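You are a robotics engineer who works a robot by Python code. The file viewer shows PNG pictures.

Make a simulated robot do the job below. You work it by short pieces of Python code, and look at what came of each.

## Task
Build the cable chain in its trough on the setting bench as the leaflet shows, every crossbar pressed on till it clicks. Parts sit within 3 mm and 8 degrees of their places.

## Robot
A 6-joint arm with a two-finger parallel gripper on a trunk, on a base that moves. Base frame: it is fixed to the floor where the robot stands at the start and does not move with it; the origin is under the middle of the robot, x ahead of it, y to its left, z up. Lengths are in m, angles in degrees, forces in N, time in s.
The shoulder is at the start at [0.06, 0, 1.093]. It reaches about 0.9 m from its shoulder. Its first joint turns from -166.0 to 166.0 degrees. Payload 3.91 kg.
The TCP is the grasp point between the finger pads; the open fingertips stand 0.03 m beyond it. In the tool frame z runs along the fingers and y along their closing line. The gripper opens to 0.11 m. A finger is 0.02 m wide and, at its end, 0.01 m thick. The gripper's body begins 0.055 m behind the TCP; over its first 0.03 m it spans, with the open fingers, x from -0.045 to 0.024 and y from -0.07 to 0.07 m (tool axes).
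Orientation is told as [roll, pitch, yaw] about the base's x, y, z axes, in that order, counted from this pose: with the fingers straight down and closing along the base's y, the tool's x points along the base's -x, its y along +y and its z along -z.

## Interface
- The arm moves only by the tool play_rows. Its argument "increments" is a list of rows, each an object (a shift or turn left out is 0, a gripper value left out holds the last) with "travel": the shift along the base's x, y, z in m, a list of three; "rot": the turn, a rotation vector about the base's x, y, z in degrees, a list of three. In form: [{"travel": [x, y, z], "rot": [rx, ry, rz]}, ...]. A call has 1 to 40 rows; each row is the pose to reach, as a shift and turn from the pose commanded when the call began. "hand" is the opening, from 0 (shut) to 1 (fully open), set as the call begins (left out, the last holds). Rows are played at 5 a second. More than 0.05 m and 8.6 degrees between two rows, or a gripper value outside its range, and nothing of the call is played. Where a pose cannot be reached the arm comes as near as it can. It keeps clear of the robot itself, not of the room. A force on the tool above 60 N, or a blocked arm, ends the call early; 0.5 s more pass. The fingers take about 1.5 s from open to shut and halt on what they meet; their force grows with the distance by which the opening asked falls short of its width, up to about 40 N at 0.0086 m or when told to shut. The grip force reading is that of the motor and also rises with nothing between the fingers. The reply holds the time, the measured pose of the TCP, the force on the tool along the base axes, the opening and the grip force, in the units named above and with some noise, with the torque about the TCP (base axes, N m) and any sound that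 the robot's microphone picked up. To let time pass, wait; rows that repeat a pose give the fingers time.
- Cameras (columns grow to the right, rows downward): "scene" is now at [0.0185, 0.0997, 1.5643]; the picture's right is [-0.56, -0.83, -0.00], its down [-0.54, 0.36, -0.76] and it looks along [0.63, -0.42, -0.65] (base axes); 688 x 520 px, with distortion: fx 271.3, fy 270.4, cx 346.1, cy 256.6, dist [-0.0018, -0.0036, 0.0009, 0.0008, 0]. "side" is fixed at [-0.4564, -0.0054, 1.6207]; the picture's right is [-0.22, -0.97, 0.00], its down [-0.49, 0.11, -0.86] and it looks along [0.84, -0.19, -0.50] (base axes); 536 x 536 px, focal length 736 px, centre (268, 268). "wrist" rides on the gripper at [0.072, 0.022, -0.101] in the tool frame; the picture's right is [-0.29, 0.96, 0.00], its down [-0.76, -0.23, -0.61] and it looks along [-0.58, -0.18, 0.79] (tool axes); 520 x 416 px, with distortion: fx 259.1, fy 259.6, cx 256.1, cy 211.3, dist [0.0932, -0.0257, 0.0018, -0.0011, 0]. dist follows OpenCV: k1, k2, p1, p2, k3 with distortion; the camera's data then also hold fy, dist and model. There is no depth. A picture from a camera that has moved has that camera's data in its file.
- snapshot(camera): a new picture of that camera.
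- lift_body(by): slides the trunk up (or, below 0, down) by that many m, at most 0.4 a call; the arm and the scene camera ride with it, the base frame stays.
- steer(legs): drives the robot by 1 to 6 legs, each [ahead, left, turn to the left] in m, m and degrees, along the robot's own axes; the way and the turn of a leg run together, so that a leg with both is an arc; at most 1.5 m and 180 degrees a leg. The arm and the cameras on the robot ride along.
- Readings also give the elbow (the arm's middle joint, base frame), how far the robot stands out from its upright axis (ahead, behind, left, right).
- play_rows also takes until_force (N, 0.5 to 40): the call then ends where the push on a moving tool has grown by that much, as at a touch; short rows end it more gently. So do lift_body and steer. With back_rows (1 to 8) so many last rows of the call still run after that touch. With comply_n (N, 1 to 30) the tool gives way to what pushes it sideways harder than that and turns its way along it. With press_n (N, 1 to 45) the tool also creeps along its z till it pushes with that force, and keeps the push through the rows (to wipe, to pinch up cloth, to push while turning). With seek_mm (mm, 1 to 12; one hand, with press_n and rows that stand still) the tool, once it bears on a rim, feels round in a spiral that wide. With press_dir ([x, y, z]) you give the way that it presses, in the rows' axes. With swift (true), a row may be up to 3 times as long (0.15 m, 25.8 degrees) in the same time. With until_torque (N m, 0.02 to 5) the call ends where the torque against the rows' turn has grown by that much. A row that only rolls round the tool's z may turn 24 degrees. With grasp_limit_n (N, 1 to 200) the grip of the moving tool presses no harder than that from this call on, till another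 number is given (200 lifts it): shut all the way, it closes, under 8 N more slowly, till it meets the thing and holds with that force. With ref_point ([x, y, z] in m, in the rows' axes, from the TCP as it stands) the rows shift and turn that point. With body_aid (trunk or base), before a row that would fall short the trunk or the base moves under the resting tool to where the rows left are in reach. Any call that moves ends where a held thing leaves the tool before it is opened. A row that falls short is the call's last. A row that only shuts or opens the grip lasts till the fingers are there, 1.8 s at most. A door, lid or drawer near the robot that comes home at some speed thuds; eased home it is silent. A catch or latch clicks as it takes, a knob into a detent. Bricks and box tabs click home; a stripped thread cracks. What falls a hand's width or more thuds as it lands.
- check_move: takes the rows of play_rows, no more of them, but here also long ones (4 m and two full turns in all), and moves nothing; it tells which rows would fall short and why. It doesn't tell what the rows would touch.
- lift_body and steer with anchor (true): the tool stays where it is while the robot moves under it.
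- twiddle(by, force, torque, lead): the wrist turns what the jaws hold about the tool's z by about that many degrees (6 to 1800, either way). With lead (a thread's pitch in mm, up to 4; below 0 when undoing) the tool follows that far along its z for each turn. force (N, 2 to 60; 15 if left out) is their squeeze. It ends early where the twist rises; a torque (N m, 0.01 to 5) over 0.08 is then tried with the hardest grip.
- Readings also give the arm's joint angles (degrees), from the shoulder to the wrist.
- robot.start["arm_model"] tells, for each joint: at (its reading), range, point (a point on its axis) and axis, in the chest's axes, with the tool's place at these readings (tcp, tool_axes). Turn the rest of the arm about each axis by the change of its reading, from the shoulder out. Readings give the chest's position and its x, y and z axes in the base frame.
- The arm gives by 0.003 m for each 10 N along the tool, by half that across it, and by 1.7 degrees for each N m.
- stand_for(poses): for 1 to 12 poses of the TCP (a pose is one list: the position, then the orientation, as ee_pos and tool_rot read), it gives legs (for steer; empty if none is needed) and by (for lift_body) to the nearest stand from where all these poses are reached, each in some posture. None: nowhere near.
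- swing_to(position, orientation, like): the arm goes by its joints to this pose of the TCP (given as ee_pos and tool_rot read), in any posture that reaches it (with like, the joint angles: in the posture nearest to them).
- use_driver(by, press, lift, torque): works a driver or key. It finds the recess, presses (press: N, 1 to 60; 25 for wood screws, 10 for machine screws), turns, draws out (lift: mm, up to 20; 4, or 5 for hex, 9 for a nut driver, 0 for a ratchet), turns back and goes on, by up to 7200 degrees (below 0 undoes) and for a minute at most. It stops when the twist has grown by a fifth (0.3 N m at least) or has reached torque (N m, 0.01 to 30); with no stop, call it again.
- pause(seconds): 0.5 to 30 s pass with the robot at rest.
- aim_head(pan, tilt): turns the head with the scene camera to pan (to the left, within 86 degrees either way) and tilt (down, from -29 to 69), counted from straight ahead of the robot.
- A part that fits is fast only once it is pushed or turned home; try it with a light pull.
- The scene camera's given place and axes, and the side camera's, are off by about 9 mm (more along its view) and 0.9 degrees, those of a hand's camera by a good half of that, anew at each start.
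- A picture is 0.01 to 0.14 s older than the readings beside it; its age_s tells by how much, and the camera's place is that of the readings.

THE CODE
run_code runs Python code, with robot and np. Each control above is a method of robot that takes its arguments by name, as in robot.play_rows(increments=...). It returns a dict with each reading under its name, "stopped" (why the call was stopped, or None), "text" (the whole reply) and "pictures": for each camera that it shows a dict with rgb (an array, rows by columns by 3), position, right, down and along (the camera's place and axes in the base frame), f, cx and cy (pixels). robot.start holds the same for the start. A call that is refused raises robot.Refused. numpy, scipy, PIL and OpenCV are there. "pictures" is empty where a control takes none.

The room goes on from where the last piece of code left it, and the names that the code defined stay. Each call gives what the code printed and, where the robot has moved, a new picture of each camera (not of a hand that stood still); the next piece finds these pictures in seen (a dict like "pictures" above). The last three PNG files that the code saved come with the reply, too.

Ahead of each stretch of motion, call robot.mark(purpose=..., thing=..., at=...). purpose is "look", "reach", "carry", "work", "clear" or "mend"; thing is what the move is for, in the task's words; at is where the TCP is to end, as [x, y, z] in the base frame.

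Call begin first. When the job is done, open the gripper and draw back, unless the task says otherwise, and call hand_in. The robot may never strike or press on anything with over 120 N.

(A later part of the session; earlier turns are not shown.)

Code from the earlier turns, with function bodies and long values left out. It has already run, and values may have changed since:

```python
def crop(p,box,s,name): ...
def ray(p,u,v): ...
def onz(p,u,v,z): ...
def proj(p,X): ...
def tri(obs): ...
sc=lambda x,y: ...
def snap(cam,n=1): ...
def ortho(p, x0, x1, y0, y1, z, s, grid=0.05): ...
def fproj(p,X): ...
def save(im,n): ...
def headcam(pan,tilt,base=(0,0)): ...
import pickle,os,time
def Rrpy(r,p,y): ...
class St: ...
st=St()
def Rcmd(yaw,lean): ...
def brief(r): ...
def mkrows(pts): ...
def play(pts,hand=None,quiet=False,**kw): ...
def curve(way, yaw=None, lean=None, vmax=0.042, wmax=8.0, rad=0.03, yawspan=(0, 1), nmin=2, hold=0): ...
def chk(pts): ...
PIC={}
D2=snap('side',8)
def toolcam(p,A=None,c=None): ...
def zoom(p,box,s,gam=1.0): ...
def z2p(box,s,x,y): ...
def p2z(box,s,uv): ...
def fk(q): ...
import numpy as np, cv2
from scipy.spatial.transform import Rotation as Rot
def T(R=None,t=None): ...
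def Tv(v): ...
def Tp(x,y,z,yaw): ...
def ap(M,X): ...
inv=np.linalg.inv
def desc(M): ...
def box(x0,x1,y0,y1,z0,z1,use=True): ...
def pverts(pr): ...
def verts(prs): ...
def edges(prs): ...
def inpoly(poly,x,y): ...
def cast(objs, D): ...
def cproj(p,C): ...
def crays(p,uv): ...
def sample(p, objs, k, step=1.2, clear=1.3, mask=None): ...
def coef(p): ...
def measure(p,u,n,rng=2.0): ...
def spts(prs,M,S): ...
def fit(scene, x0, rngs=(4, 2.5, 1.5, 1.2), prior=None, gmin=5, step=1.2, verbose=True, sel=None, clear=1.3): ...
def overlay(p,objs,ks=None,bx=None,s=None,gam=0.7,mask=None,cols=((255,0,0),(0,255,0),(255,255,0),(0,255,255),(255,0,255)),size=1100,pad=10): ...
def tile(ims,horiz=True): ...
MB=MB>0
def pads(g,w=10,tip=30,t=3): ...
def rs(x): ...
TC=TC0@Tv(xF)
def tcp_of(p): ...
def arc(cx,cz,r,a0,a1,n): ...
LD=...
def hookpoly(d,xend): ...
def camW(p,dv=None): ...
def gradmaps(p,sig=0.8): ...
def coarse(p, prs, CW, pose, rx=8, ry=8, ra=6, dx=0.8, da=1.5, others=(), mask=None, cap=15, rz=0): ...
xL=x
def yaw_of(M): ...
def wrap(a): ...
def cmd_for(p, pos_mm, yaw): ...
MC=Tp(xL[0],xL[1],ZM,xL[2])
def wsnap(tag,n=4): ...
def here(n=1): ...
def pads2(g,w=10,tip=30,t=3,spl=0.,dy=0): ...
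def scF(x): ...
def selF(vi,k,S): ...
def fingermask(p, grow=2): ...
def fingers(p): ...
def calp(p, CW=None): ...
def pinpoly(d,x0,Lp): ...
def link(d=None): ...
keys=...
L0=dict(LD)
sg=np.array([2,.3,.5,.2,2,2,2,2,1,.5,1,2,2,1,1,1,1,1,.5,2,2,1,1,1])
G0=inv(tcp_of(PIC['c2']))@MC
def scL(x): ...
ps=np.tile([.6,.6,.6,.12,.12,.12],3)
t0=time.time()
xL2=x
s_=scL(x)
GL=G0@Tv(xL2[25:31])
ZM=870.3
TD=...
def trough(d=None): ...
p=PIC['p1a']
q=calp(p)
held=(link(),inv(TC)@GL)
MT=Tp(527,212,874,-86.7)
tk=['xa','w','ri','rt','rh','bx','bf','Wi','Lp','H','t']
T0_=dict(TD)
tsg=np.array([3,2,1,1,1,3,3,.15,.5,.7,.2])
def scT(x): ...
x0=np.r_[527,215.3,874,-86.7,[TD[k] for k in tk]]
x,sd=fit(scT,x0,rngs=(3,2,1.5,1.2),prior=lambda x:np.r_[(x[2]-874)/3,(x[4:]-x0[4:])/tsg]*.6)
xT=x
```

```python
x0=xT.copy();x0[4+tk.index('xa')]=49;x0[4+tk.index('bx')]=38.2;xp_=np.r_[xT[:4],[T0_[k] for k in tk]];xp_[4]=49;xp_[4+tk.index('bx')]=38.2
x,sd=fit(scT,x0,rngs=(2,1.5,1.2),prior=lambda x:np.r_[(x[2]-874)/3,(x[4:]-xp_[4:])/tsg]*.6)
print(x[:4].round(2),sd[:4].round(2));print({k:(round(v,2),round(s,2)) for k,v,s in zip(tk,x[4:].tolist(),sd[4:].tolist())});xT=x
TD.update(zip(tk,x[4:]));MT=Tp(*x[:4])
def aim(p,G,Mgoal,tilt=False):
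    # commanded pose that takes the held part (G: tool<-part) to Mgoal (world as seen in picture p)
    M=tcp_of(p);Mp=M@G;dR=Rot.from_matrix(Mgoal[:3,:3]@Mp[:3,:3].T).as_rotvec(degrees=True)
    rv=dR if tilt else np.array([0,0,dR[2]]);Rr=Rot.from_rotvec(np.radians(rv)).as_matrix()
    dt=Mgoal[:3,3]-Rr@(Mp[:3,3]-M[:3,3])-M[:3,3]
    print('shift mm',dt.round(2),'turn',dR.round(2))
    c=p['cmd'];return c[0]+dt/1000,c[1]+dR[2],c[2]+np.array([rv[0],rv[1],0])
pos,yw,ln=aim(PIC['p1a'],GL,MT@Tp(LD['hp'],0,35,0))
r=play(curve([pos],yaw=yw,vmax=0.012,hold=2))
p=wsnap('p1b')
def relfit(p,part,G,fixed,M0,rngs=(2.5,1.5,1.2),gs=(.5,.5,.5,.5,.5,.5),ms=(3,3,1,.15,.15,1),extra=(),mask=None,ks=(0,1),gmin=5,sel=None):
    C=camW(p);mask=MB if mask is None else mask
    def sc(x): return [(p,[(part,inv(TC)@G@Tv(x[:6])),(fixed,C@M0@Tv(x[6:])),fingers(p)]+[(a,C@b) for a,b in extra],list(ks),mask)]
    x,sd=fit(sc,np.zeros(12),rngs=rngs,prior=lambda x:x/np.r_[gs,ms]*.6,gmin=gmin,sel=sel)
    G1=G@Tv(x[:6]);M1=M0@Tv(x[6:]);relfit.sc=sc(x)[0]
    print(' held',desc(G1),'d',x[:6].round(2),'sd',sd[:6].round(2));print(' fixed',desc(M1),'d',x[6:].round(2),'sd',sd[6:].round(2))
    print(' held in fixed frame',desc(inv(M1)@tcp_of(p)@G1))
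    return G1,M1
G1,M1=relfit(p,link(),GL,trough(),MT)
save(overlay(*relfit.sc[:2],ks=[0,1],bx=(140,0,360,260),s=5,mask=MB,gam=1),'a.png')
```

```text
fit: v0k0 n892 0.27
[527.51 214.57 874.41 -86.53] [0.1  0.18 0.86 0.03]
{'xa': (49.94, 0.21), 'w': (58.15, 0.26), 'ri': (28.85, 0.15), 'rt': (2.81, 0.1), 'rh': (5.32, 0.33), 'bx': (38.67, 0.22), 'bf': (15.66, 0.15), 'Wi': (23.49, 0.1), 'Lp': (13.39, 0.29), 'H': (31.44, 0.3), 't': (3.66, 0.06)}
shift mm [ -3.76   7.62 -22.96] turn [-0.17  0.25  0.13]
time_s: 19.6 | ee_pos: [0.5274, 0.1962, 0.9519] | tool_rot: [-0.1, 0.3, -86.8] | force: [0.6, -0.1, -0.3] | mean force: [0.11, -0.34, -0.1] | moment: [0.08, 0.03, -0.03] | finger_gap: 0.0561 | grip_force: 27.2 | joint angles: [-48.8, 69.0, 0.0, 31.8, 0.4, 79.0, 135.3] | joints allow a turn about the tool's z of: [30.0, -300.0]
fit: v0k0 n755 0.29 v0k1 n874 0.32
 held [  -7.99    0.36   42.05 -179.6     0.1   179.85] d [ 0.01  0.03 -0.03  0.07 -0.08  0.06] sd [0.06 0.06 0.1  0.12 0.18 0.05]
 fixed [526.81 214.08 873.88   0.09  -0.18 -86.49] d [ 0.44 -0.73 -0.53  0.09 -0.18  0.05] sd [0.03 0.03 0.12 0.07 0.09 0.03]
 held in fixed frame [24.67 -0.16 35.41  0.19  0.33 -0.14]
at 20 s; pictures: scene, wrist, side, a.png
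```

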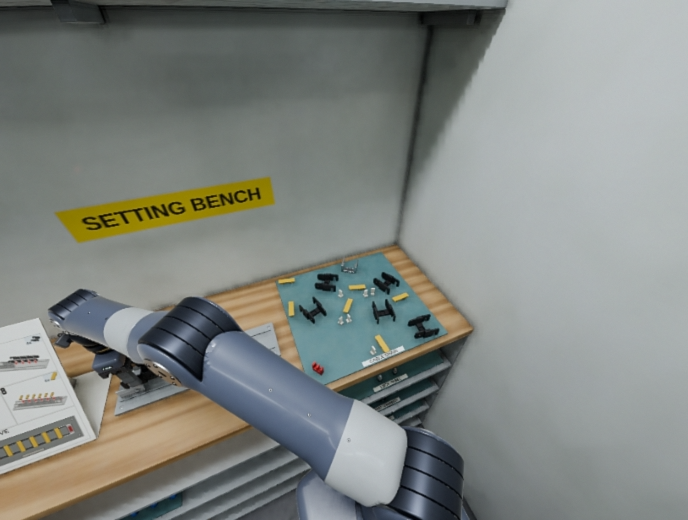

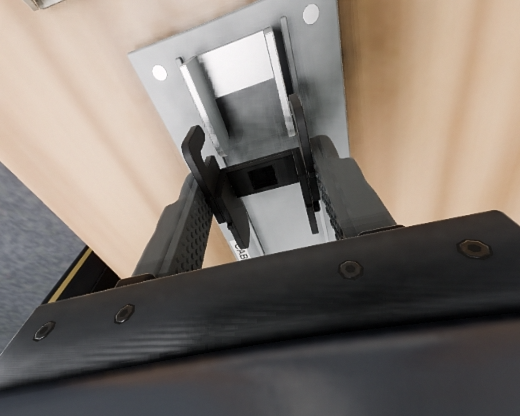

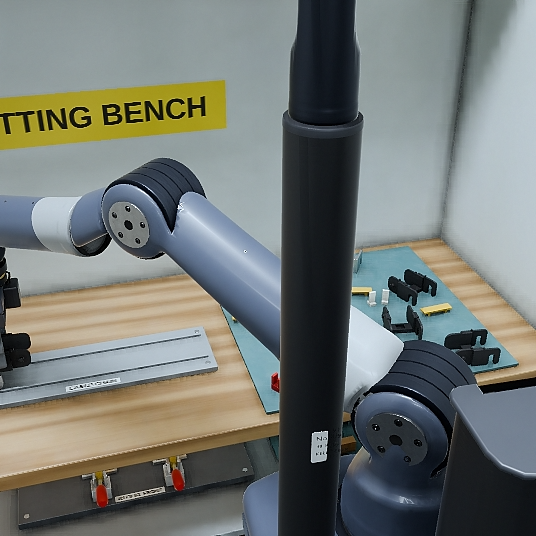

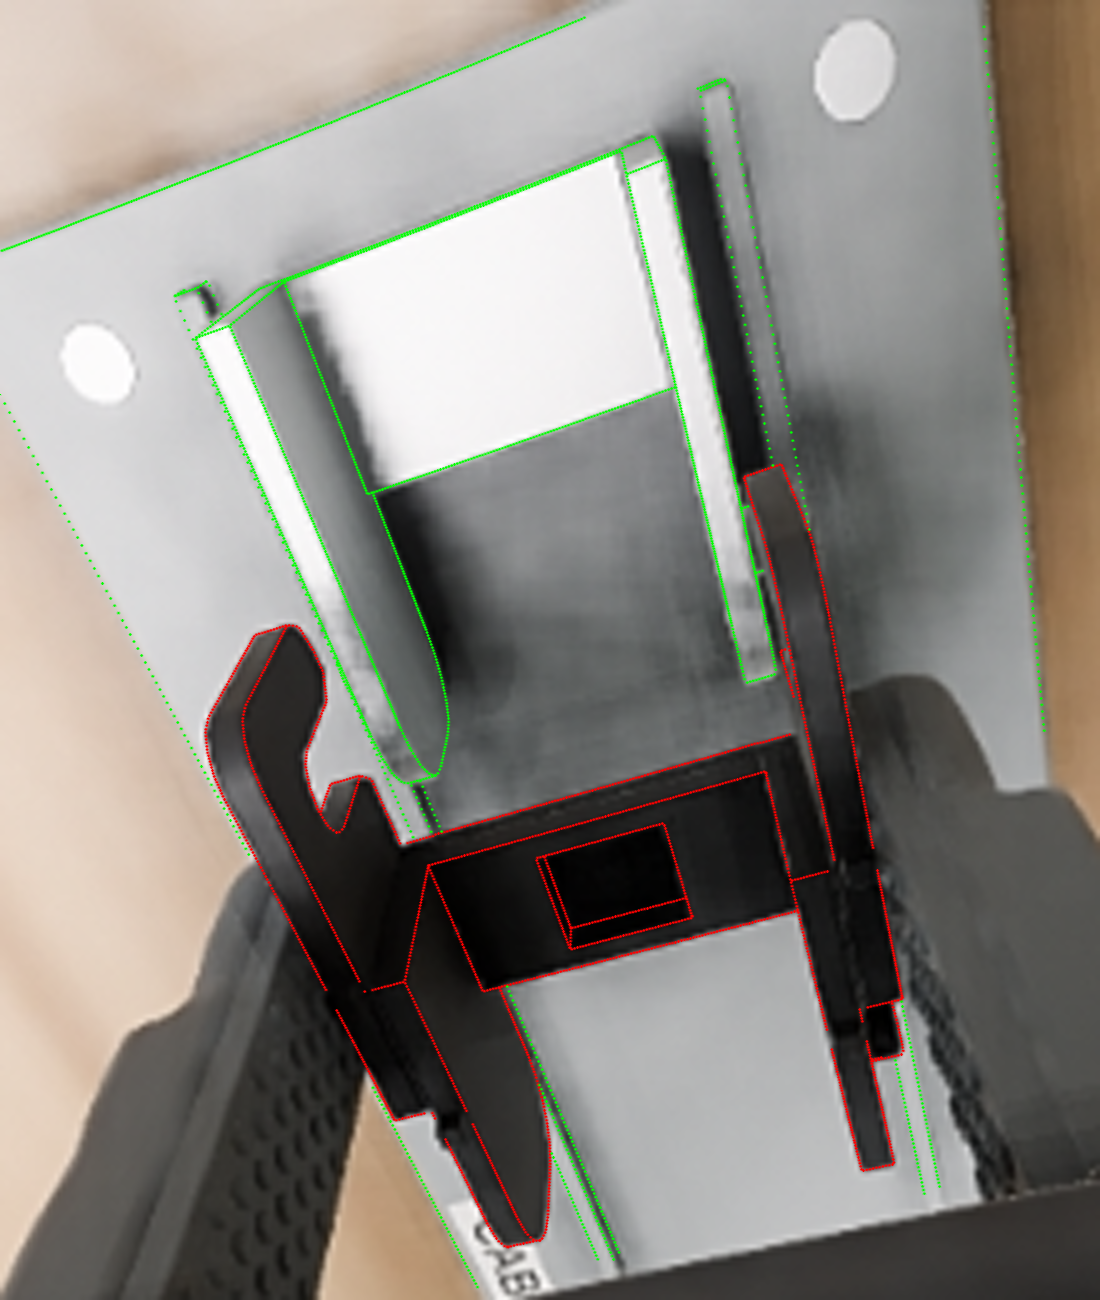

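```python
def play(pts,hand=None,quiet=False,**kw):
    rows=mkrows(pts);off=st.p-np.array(st.last['ee_pos'])
    if hand is not None: kw['hand']=float(hand)
    r=robot.play_rows(increments=rows,**kw)
    st.p=np.array(pts[-1][0],float); st.yaw=float(pts[-1][1]); st.lean=np.array(pts[-1][2],float); st.last=r
    if not quiet: brief(r)
    if r['stopped'] or 'press_n' in kw:
        print('STOPPED:',r['stopped'],'| short of aim by',((np.array(r['ee_pos'])+off-st.p)*1000).round(1));st.p=np.array(r['ee_pos'])+off
    return r
def line(pos,yaw=None,lean=None,step=0.004,hold=0,front=1.0):
    pos=np.array(pos,float);yaw=st.yaw if yaw is None else yaw;lean=st.lean if lean is None else np.array(lean,float)
    n=max(1,int(np.ceil(np.linalg.norm(pos-st.p)/step)));o=[]
    for i in range(1,n+1):
        t=i/n;w=min(1,t/front);o.append((st.p+(pos-st.p)*[w,w,t],st.yaw+(yaw-st.yaw)*w,st.lean+(lean-st.lean)*w))
    return o+[o[-1]]*hold
GL=G1;MT=M1
pos,yw,ln=aim(PIC['p1b'],GL,MT@Tp(LD['hp'],0,-2,0))
robot.mark(purpose="carry",thing="first chain link",at=(pos+[0,0,.002]).round(4).tolist())
r=play(line(pos,yw,step=0.003,front=0.15),until_force=5)
p=wsnap('p1c')
G1,M1=relfit(p,link(),GL,trough(),MT)
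save(overlay(*relfit.sc[:2],ks=[0,1],bx=(140,20,360,260),s=5,mask=MB,gam=.8),'a.png')
```

```text
shift mm [  0.21  -0.1  -37.41] turn [-0.35  0.17  0.14]
time_s: 22.5 | ee_pos: [0.5268, 0.1967, 0.9161] | tool_rot: [-0.4, 0.4, -86.6] | force: [-0.6, -0.9, 0.4] | moment: [-0.03, 0.08, 0.05] | finger_gap: 0.0561 | grip_force: 27.1 | joint angles: [-48.7, 71.8, 0.0, 32.5, 0.4, 75.5, 135.2] | joints allow a turn about the tool's z of: [30.0, -300.0]
fit: v0k0 n555 0.30 v0k1 n939 0.38
 held [  -8.15    0.36   42.1  -179.6     0.13  179.87] d [ 0.16 -0.   -0.05 -0.   -0.03 -0.02] sd [0.08 0.09 0.12 0.18 0.19 0.06]
 fixed [525.6  214.02 874.26  -0.01  -0.3  -86.37] d [-0.02 -1.21  0.37 -0.11 -0.12  0.12] sd [0.02 0.03 0.08 0.05 0.08 0.04]
 held in fixed frame [24.85  0.09 -0.76  0.11  0.45 -0.11]
at 23 s; pictures: scene, wrist, side, a.png
```

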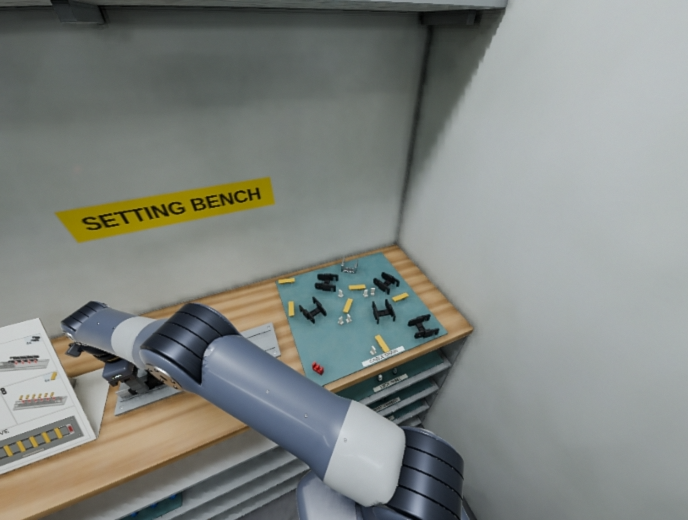

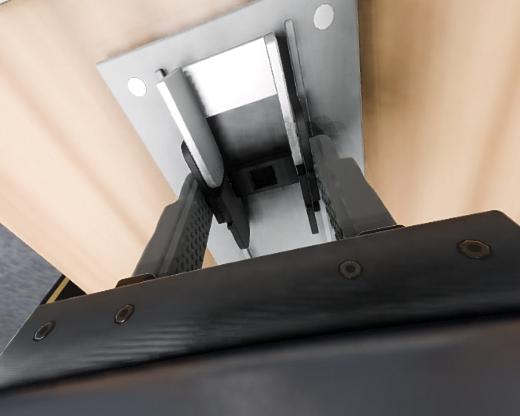

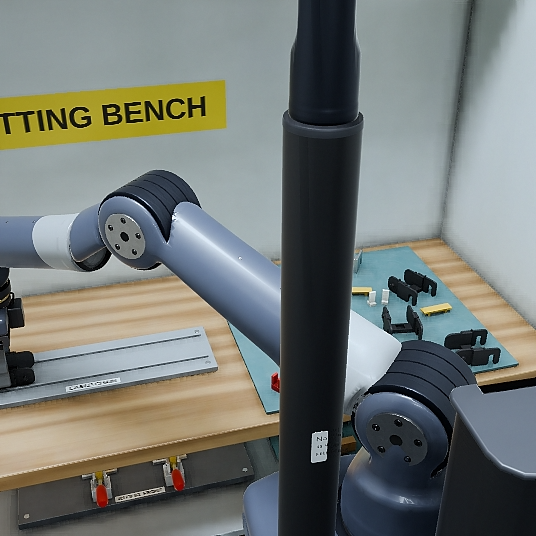

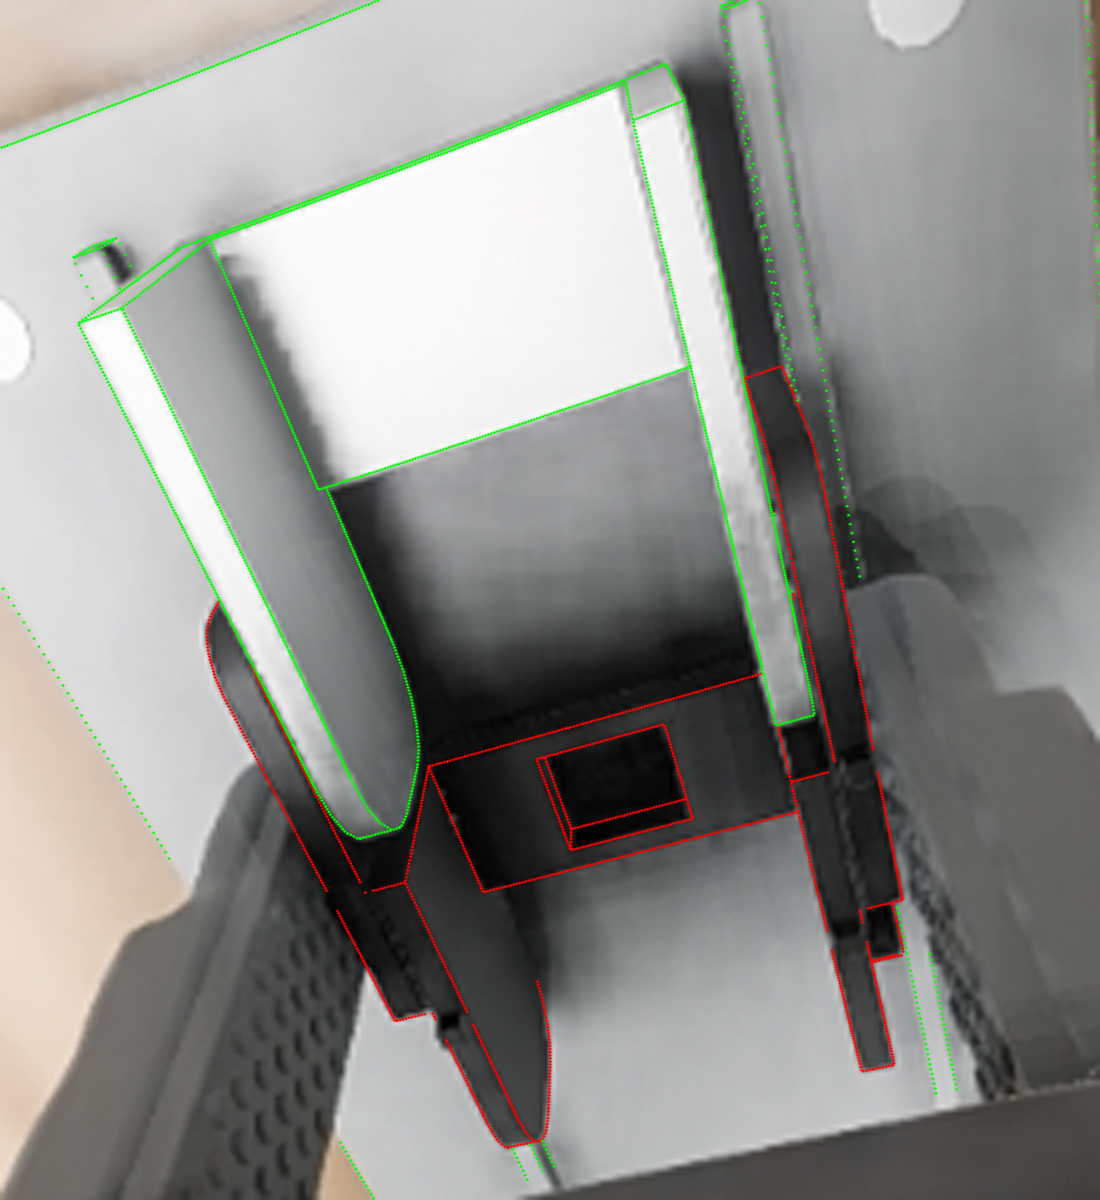

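```python
print(st.p)
robot.mark(purpose="work",thing="first chain link",at=(st.p-[0,0,.001]).round(4).tolist())
r=play(line(st.p-[0,0,0.005],step=0.001),until_force=7)
print(st.p)
p=wsnap('p1d')
G2,M2=relfit(p,link(),GL,trough(),M1)
```

```text
[0.52695028 0.19752584 0.914624  ]
time_s: 24.1 | ee_pos: [0.5268, 0.1967, 0.9161] | tool_rot: [-0.4, 0.4, -86.6] | force: [-1.6, -0.8, 0.8] | moment: [0.03, 0.1, 0.04] | finger_gap: 0.0561 | grip_force: 27.2 | joint angles: [-48.7, 71.9, 0.0, 32.5, 0.4, 75.6, 135.1] | joints allow a turn about the tool's z of: [30.0, -300.0] | stopped in row 5: the force on the tool changed by as much as was asked; the commanded pose now lies on the row's line, as far along as the tool got
STOPPED: stopped in row 5: the force on the tool changed by as much as was asked; the commanded pose now lies on the row's line, as far along as the tool got | short of aim by [0. 0. 5.]
[0.52695028 0.19752584 0.914624  ]
fit: v0k0 n558 0.30 v0k1 n927 0.39
 held [  -8.18    0.36   42.11 -179.61    0.13  179.87] d [ 0.19 -0.01 -0.05 -0.01 -0.02 -0.02] sd [0.09 0.09 0.12 0.19 0.19 0.06]
 fixed [525.62 213.99 874.25   0.02  -0.38 -86.37] d [ 0.03  0.02 -0.01  0.03 -0.08 -0.  ] sd [0.02 0.03 0.08 0.05 0.08 0.03]
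 held in fixed frame [24.84  0.11 -0.8   0.07  0.53 -0.1 ]
at 24 s; pictures: scene, wrist, side
```

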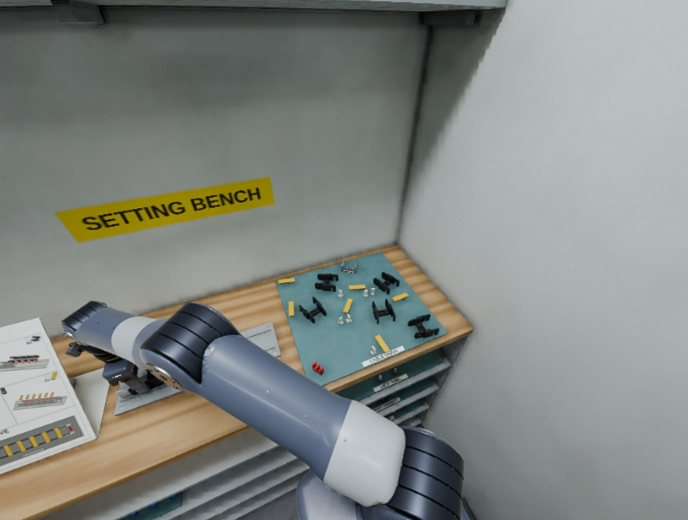

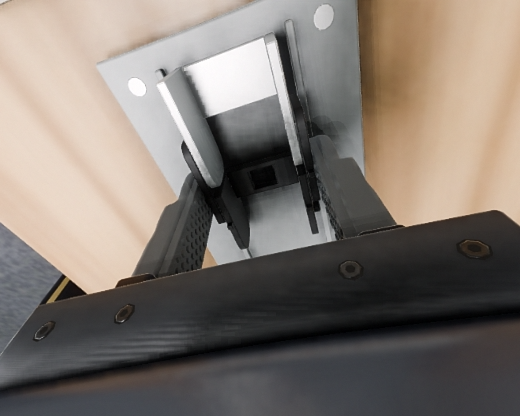

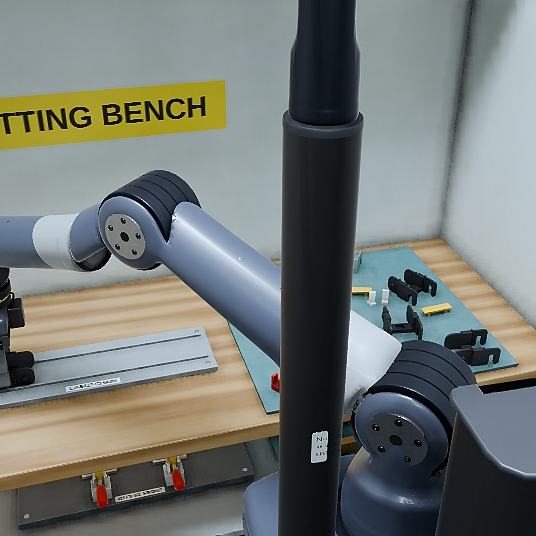

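```python
def Tcam(p): return inv(T(np.stack([p['right'],p['down'],p['along']],1),np.array(p['position'])*1000))
CS=Tcam(D2)
init={'A':(722,-340,-115),'B':(610,-265,-155),'C':(484,-328,-98),'D':(533,-470,-7),'E':(648,-540,25),'F':(440,-565,75)}
init['A']=(722,-340,65)
LP={}
for k,v in init.items():
    LP[k]=coarse(D2,link(),CS,(v[0],v[1],873,v[2]),rx=14,ry=10,ra=14,dx=1.5,da=2);print(k,LP[k],round(coarse.score,1))
save(overlay(D2,[(link(),CS@Tp(*v)) for v in LP.values()],bx=(240,250,510,380),s=5),'a.png')
```

```text
A [ 715.5 -338.   873.    61. ] 12.8
B [ 606.5 -264.5  873.  -161. ] 12.9
C [ 480.5 -327.5  873.   -98. ] 13.3
D [ 532.5 -471.   873.    -9. ] 12.6
E [ 641.5 -535.   873.    25. ] 12.9
F [ 436.5 -555.5  873.    87. ] 13.5
at 24 s; pictures: a.png
```

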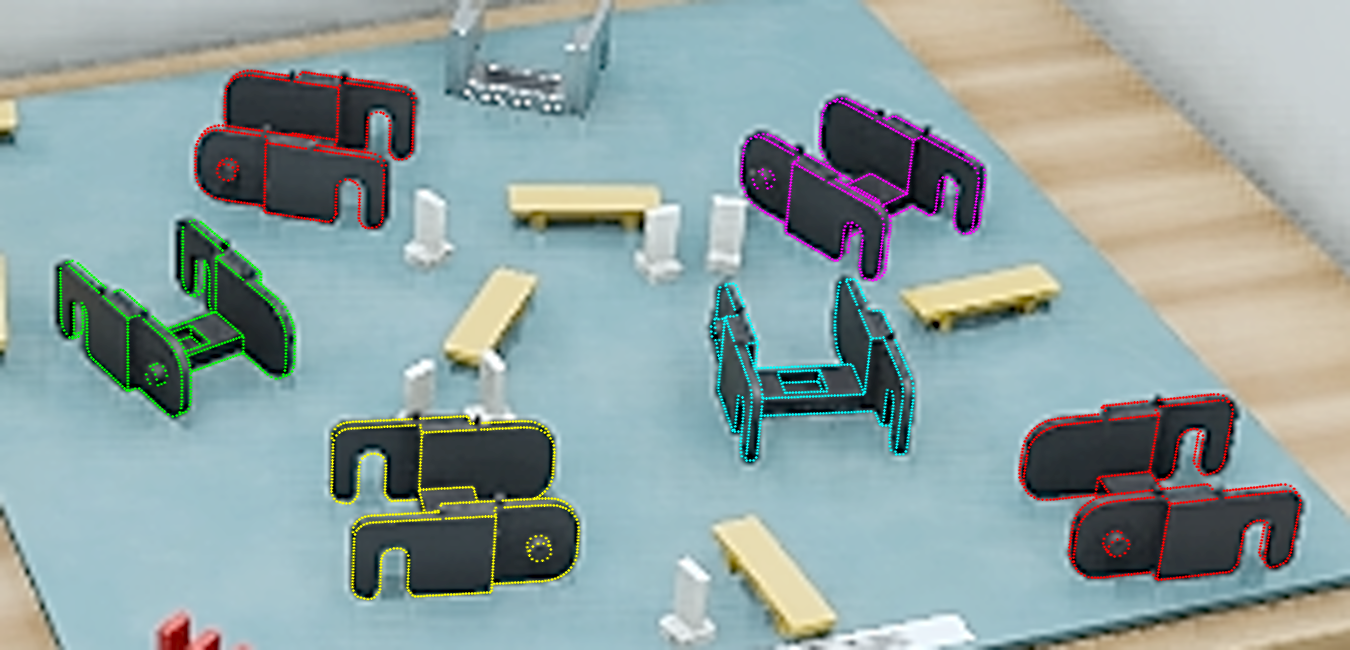

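```python
LW={k:np.array([v[0]-6.5,v[1]+5,ZM,v[3]]) for k,v in LP.items()}
CHAIN=[M2@Tp(24.7,0,-0.8,0)]
def leave_to(target,yaw,hand,thing,up=0.06,zt=None,yawspan=(0.15,0.95),wait=2,lean=(0,0,0),via=(),hold=2,prev='placed part'):
    zt=max(st.p[2]+up,target[2]) if zt is None else zt
    pts=here(wait)+curve([[st.p[0],st.p[1],zt]]+list(via)+[target],yaw=yaw,lean=lean,rad=0.035,yawspan=yawspan,hold=hold)
    if len(pts)>40: raise Exception('too long %d'%len(pts))
    if not chk(pts): raise Exception('reach')
    robot.mark(purpose="reach",thing=thing,at=[round(float(a),4) for a in target])
    return play(pts,hand=hand)
def hover_link(k):
    g=ap(Tp(*LW[k]),[-8,0,92])/1000
    return leave_to(g,LW[k][3],0.62,"next chain link",up=0.065)
def locate(p,model,pose,rx=6,ra=5,rngs=(2,1.5,1.2),zs=1.0,others=(),dx=0.8,da=1.5,gmin=5,sel=None):
    C=camW(p);oth=[fingers(p)]+[(a,C@b) for a,b in others]
    q=coarse(p,model,C,pose,rx=rx,ry=rx,ra=ra,others=oth,mask=MB,dx=dx,da=da)
    def sc(x): return [(p,[(model,C@Tp(*x))]+oth,[0],MB)]
    x,sd=fit(sc,q,rngs=rngs,prior=lambda x:np.r_[(x[2]-pose[2])/zs*.6],gmin=gmin,sel=sel)
    print(' located',x.round(2),'sd',sd.round(2),'off guess',(x-pose).round(1),'score %.1f'%coarse.score);locate.sc=sc(x)[0]
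    return x
r=hover_link('B')
p=wsnap('b1');xB=locate(p,link(),LW['B'])
save(overlay(*locate.sc[:2],ks=[0],mask=MB,pad=40),'a.png')
```

```text
time_s: 28.6 | ee_pos: [0.6072, -0.2585, 0.9634] | tool_rot: [-0.1, 0.4, -160.9] | force: [0.2, -0.2, -0.3] | mean force: [0.36, -0.14, -0.33] | moment: [0.01, 0.01, 0.01] | finger_gap: 0.0682 | grip_force: 0.0 | joint angles: [-4.2, 45.6, 0.0, 75.4, 0.3, 58.5, 164.9] | joints allow a turn about the tool's z of: [0.0, -330.0]
fit: v0k0 n606 0.31
 located [ 598.97 -259.76  869.98 -158.98] sd [0.09 0.03 0.19 0.08] off guess [-1.  -0.3 -0.3  2. ] score 10.0
at 29 s; pictures: scene, wrist, side, a.png
```

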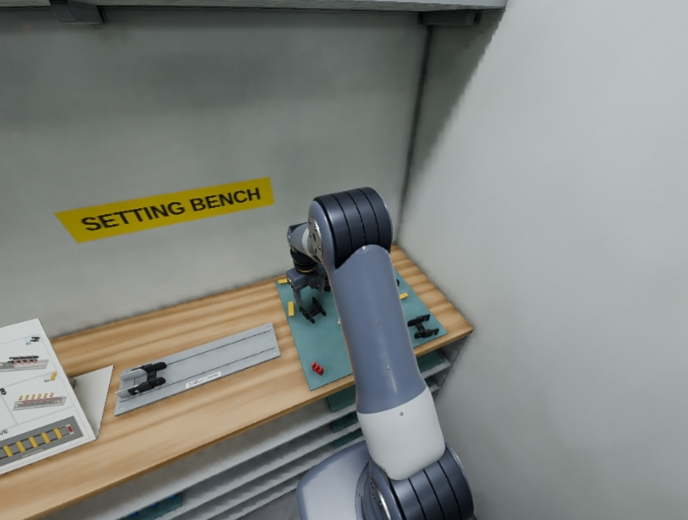

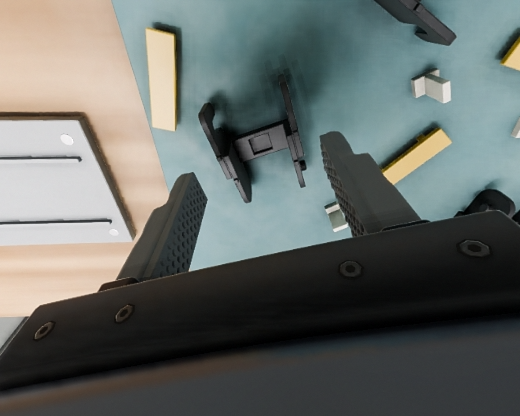

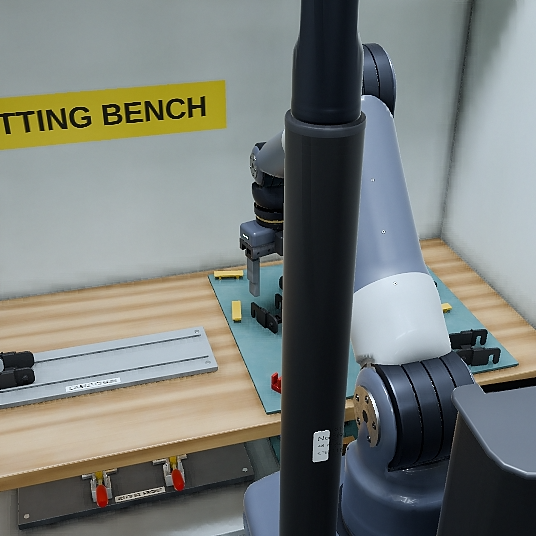

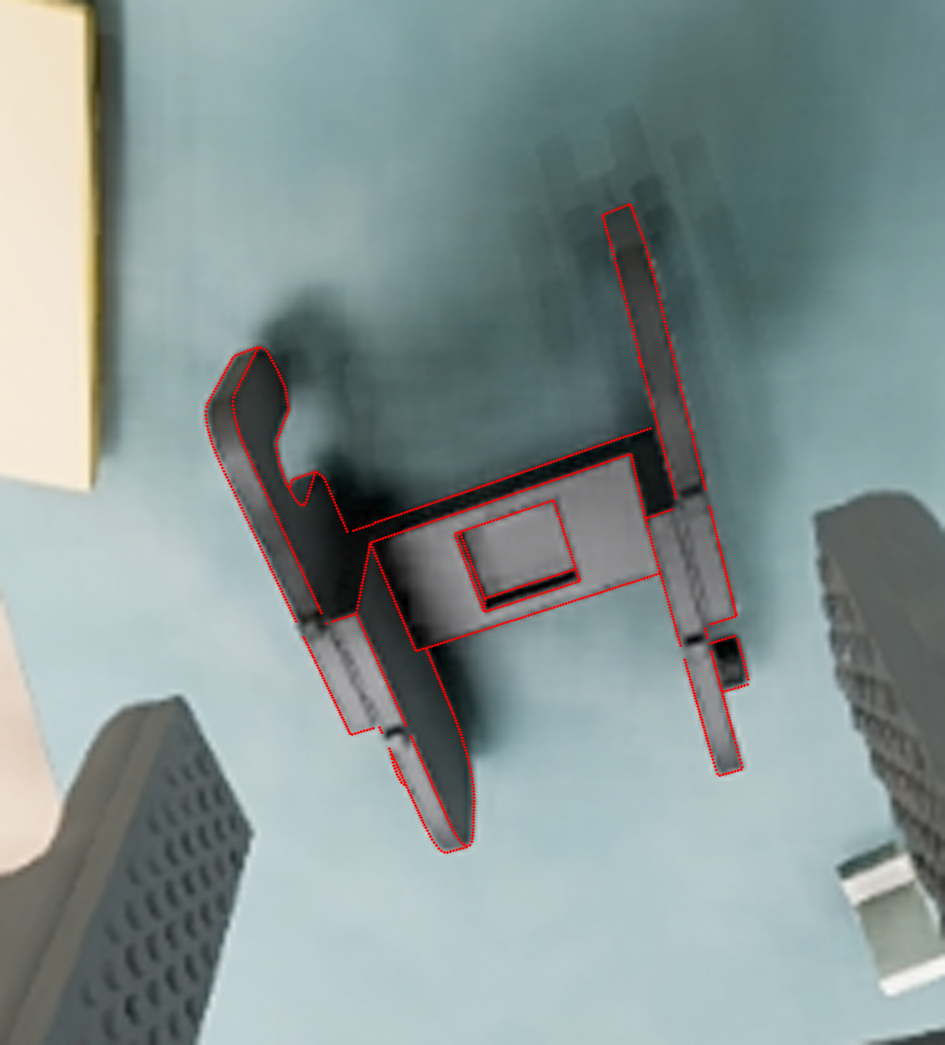

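```python
PITCH=LD['hp']+LD['xp']
def grasp(p,M,off,thing,hand=None,force=30,dyaw=0,vmax=0.016):
    g=ap(M,off);yw0=desc(M)[5]+dyaw;Mt=tcp_of(p);c=p['cmd']
    pos=c[0]+(g-Mt[:3,3])/1000;yw=c[1]+wrap(yw0-yaw_of(Mt))
    robot.mark(purpose="reach",thing=thing,at=pos.round(4).tolist())
    pts=curve([[pos[0],pos[1],st.p[2]-0.35*(st.p[2]-pos[2])],pos],yaw=yw,vmax=vmax,rad=0.008,yawspan=(0,.5))
    if not chk(pts): raise Exception('reach')
    r=play(pts,hand=hand)
    if r['stopped'] or abs(r['force'][2])>4: raise Exception('touch on the way down')
    return play(here(1),hand=0,grasp_limit_n=force)
def carry(Mgoal,G,thing,up=0.065,over=0.02,yawspan=(0.12,0.88),lean=None,turn=None,via=()):
    Mt=Mgoal@inv(G);pos=Mt[:3,3]/1000+OFFC;yw=st.yaw+wrap(yaw_of(Mt)-st.yaw) if turn is None else turn
    zt=max(st.p[2]+up,pos[2]+over)
    pts=curve([[st.p[0],st.p[1],zt]]+list(via)+[pos+[0,0,over],pos],yaw=yw,lean=lean,rad=0.035,yawspan=yawspan,hold=2)
    if not chk(pts): raise Exception('reach')
    robot.mark(purpose="carry",thing=thing,at=pos.round(4).tolist())
    return play(pts)
OFFC=np.mean([PIC[t]['cmd'][0]-tcp_of(PIC[t])[:3,3]/1000 for t in('p1a','p1b')],0);print(OFFC)
r=grasp(PIC['b1'],Tp(*xB),[-8,0,42],"second chain link")
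assert 0.054<r['finger_gap']<0.058
GN=Tv([-8,0,42,0,180,0]);print(desc(GN),desc(GL))
def flat(M): d=desc(M);return Tp(*d[:3],d[5])
r=carry(flat(CHAIN[0])@Tp(PITCH,0,39,0),GN,"second chain link",yawspan=(0.05,0.85))
p=wsnap('p2a')
G1,M1=relfit(p,link(),GL,link(),flat(CHAIN[0]),extra=[(trough(),flat(M2))],gs=(1,1,1,.5,.5,.5))
save(overlay(*relfit.sc[:2],ks=[0,1],bx=(140,0,360,260),s=5,mask=MB,gam=.7),'a.png')
```

```text
[-0.00107501  0.00007304  0.00057493]
time_s: 30.0 | ee_pos: [0.6067, -0.2574, 0.9123] | tool_rot: [0.0, 0.1, -159.2] | force: [0.4, 0.1, 0.2] | moment: [0.0, -0.02, -0.01] | finger_gap: 0.0682 | grip_force: 0.1 | joint angles: [-4.4, 50.7, 0.0, 76.8, 0.2, 52.3, 163.4] | joints allow a turn about the tool's z of: [10.0, -330.0]
time_s: 30.8 | ee_pos: [0.607, -0.2572, 0.9126] | tool_rot: [0.0, 0.1, -159.2] | force: [0.4, -0.2, 2.6] | mean force: [0.14, 0.26, 1.16] | moment: [-0.01, 0.0, 0.01] | finger_gap: 0.0561 | grip_force: 26.7 | joint angles: [-4.4, 50.8, 0.0, 76.7, 0.1, 52.5, 163.4] | joints allow a turn about the tool's z of: [10.0, -330.0]
[ -8.   0.  42. 180.   0. 180.] [  -7.99    0.36   42.05 -179.6     0.1   179.85]
time_s: 35.2 | ee_pos: [0.5287, 0.1484, 0.9565] | tool_rot: [-0.3, 0.1, -86.9] | force: [0.0, -0.9, -0.1] | mean force: [-0.23, 0.14, -0.41] | moment: [-0.01, -0.03, 0.02] | finger_gap: 0.0561 | grip_force: 26.9 | joint angles: [-45.7, 62.2, 0.0, 44.5, 0.4, 73.4, 132.3] | joints allow a turn about the tool's z of: [40.0, -300.0]
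fit: v0k0 n777 0.26 v0k1 n565 0.50
 held [  -8.66    0.24   42.84 -179.9    -0.03  179.87] d [ 0.67 -0.13 -0.79 -0.29  0.13 -0.02] sd [0.06 0.05 0.09 0.11 0.18 0.05]
 fixed [527.86 187.98 873.15   0.13  -0.06 -86.22] d [ 1.4   0.6  -0.46  0.13 -0.06  0.15] sd [0.06 0.07 0.15 0.13 0.13 0.08]
 held in fixed frame [48.32 -1.47 40.49 -0.36  0.14 -0.51]
at 35 s; pictures: scene, wrist, side, a.png
```

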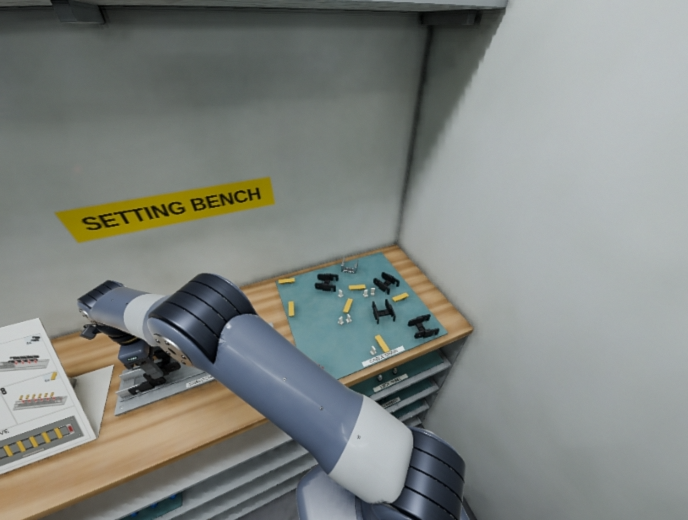

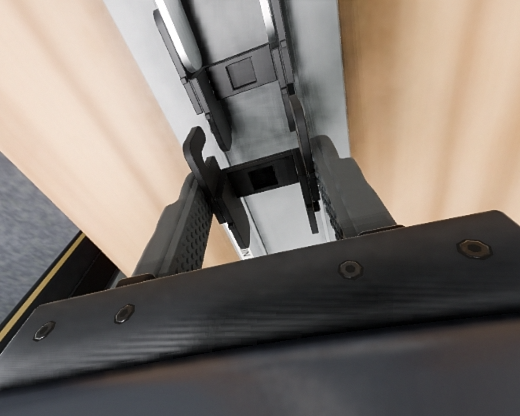

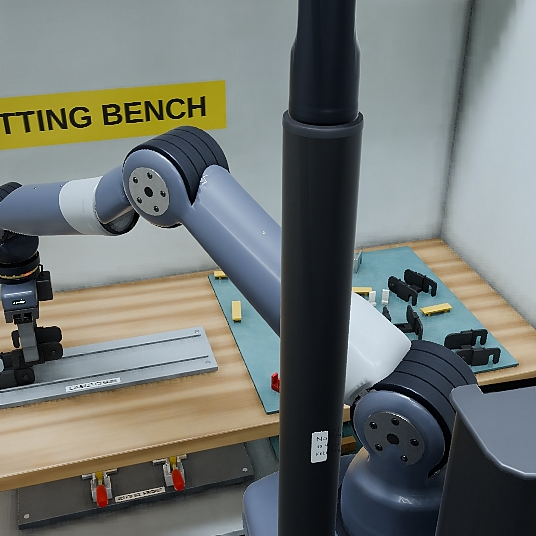

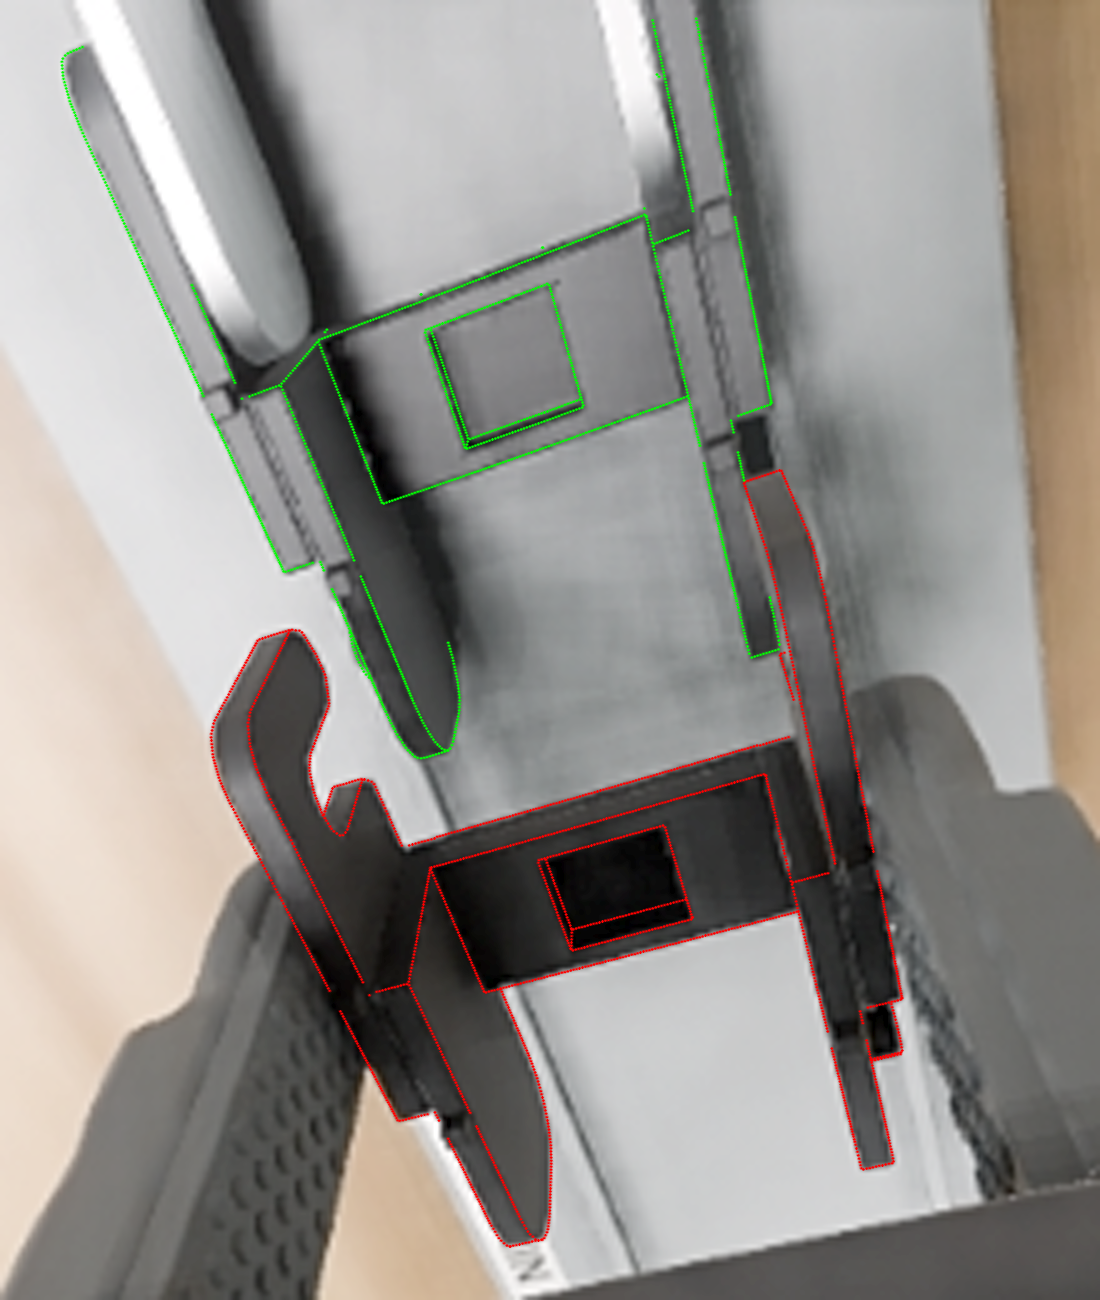

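```python
LD.update(n0=8.7,n1=8.7,nw=3.0,nh=2.0,pc=0.0)
def link(d=None):
    d=LD if d is None else d;H=d['H'];Wo=d['Wo'];t=d['t'];Wi=Wo-t-d['g']
    pin=pinpoly(d,-d['a2'],d['Lp']);cyl=np.array(arc(d['xp'],d['zp'],d['pr'],0,330,12));o=[];hk=hookpoly(d,d['a'])
    for s in(1,-1):
        o+=[(hk,'y',min(s*Wo,s*(Wo-t)),max(s*Wo,s*(Wo-t)),True),(pin,'y',min(s*Wi,s*(Wi-t)),max(s*Wi,s*(Wi-t)),True),(cyl,'y',min(s*Wi,s*(Wi+d['pl'])),max(s*Wi,s*(Wi+d['pl'])),True)]
        o+=[box(-d['a2'],d['a'],s*Wi,s*(Wo-t),0,H,False)]
        o+=[box(-d['bx'],d['bx'],s*d['py'],s*(Wi-t),0,d['bh'])]
        o+=[box(d['pc']+s*d['px'],s*d['bx'],-d['py'],d['py'],0,d['bh'])]
        o+=[box(-d['n0']-d['nw'],-d['n0'],s*Wo,s*(Wo-t),H-1,H+d['nh'],False),box(d['n1'],d['n1']+d['nw'],s*Wi,s*(Wi-t),H-1,H+d['nh'],False)]
    o+=[box(d['pc']-d['px'],d['pc']+d['px'],-d['py'],d['py'],0,d['bh']-d['pd'])]
    return o
keys=['H','Wo','t','g','Lh','Lp','a','a2','hp','sw','zc','rh','rp','bx','bh','px','py','pd','pr','rb','xp','zp','pl','ch']
L0=dict(LD);L0['Wo']=28;sg=np.array([2,.1,.5,.2,2,2,2,2,1,.5,1,2,2,1,1,1,1,1,.5,2,2,1,1,1])
VL=[('c0',[camW(PIC['c0'],xL2[7:13])@Tp(xL2[3],xL2[4],xL2[6],xL2[5])]),('c2',[camW(PIC['c2'],xL2[19:25])@Tp(xL2[0],xL2[1],xL2[6],xL2[2])]),('b1',[camW(PIC['b1'])@Tp(*xB)]),('p2a',[inv(TC)@G1,camW(PIC['p2a'])@M1])]
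trp=(trough(),camW(PIC['p2a'])@M1@Tp(-24.7,0,0,0))
def scL(x):
    d=dict(L0);d.update(zip(keys,x[30:]));m=link(d);o=[];i=0
    for t,Ms in VL:
        p=PIC[t];ob=[]
        for M in Ms: ob.append((m,M@Tv(x[i:i+6])));i+=6
        o.append((p,ob+[fingers(p)]+([trp] if t=='p2a' else []),list(range(len(Ms))),MB))
    return o
x0=np.r_[np.zeros(30),[L0[k] for k in keys]];ps=np.tile([2,2,2,.2,.2,1],5)
x,sd=fit(scL,x0,rngs=(2,1.5,1.2),step=1.3,prior=lambda x:np.r_[x[:30]/ps,(x[30:]-x0[30:])/sg]*.6)
print(x[:30].reshape(5,6).round(2));print({k:(round(v,2),round(s,2)) for k,v,s in zip(keys,x[30:].tolist(),sd[30:].tolist())});xL3=x
s_=scL(x);save(overlay(*s_[3][:2],ks=[1],bx=(160,20,310,160),s=8,gam=.7),'a.png');save(zoom(PIC['p2a'],(160,20,310,160),8,.7),'b.png')
print(desc(inv(s_[3][1][1][1])@s_[3][1][0][1]))
```

```text
fit: v0k0 n344 0.16 v1k0 n683 0.29 v2k0 n572 0.30 v3k0 n678 0.26 v3k1 n635 0.40
[[ 0.15 -0.3  -0.53 -0.09  0.    0.01]
 [ 0.25 -0.   -0.41  0.02 -0.   -0.01]
 [ 0.24  0.06 -0.46  0.21  0.02  0.02]
 [ 0.28 -0.04 -0.47 -0.01 -0.03  0.05]
 [ 0.33  0.22  0.03  0.3   0.08 -0.23]]
{'H': (31.25, 0.17), 'Wo': (27.96, 0.08), 't': (3.65, 0.03), 'g': (0.77, 0.05), 'Lh': (38.51, 0.14), 'Lp': (36.03, 0.23), 'a': (7.63, 0.12), 'a2': (9.28, 0.09), 'hp': (24.79, 0.12), 'sw': (4.55, 0.09), 'zc': (15.91, 0.3), 'rh': (5.87, 0.36), 'rp': (10.26, 0.43), 'bx': (9.3, 0.04), 'bh': (7.41, 0.11), 'px': (6.53, 0.05), 'py': (7.78, 0.06), 'pd': (5.24, 0.29), 'pr': (3.61, 0.35), 'rb': (4.7, 0.34), 'xp': (23.12, 0.6), 'zp': (15.36, 0.57), 'pl': (4.23, 0.11), 'ch': (2.13, 0.26)}
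[48.21 -1.32 40.06 -0.66  0.03 -0.23]
at 35 s; pictures: a.png, b.png
```

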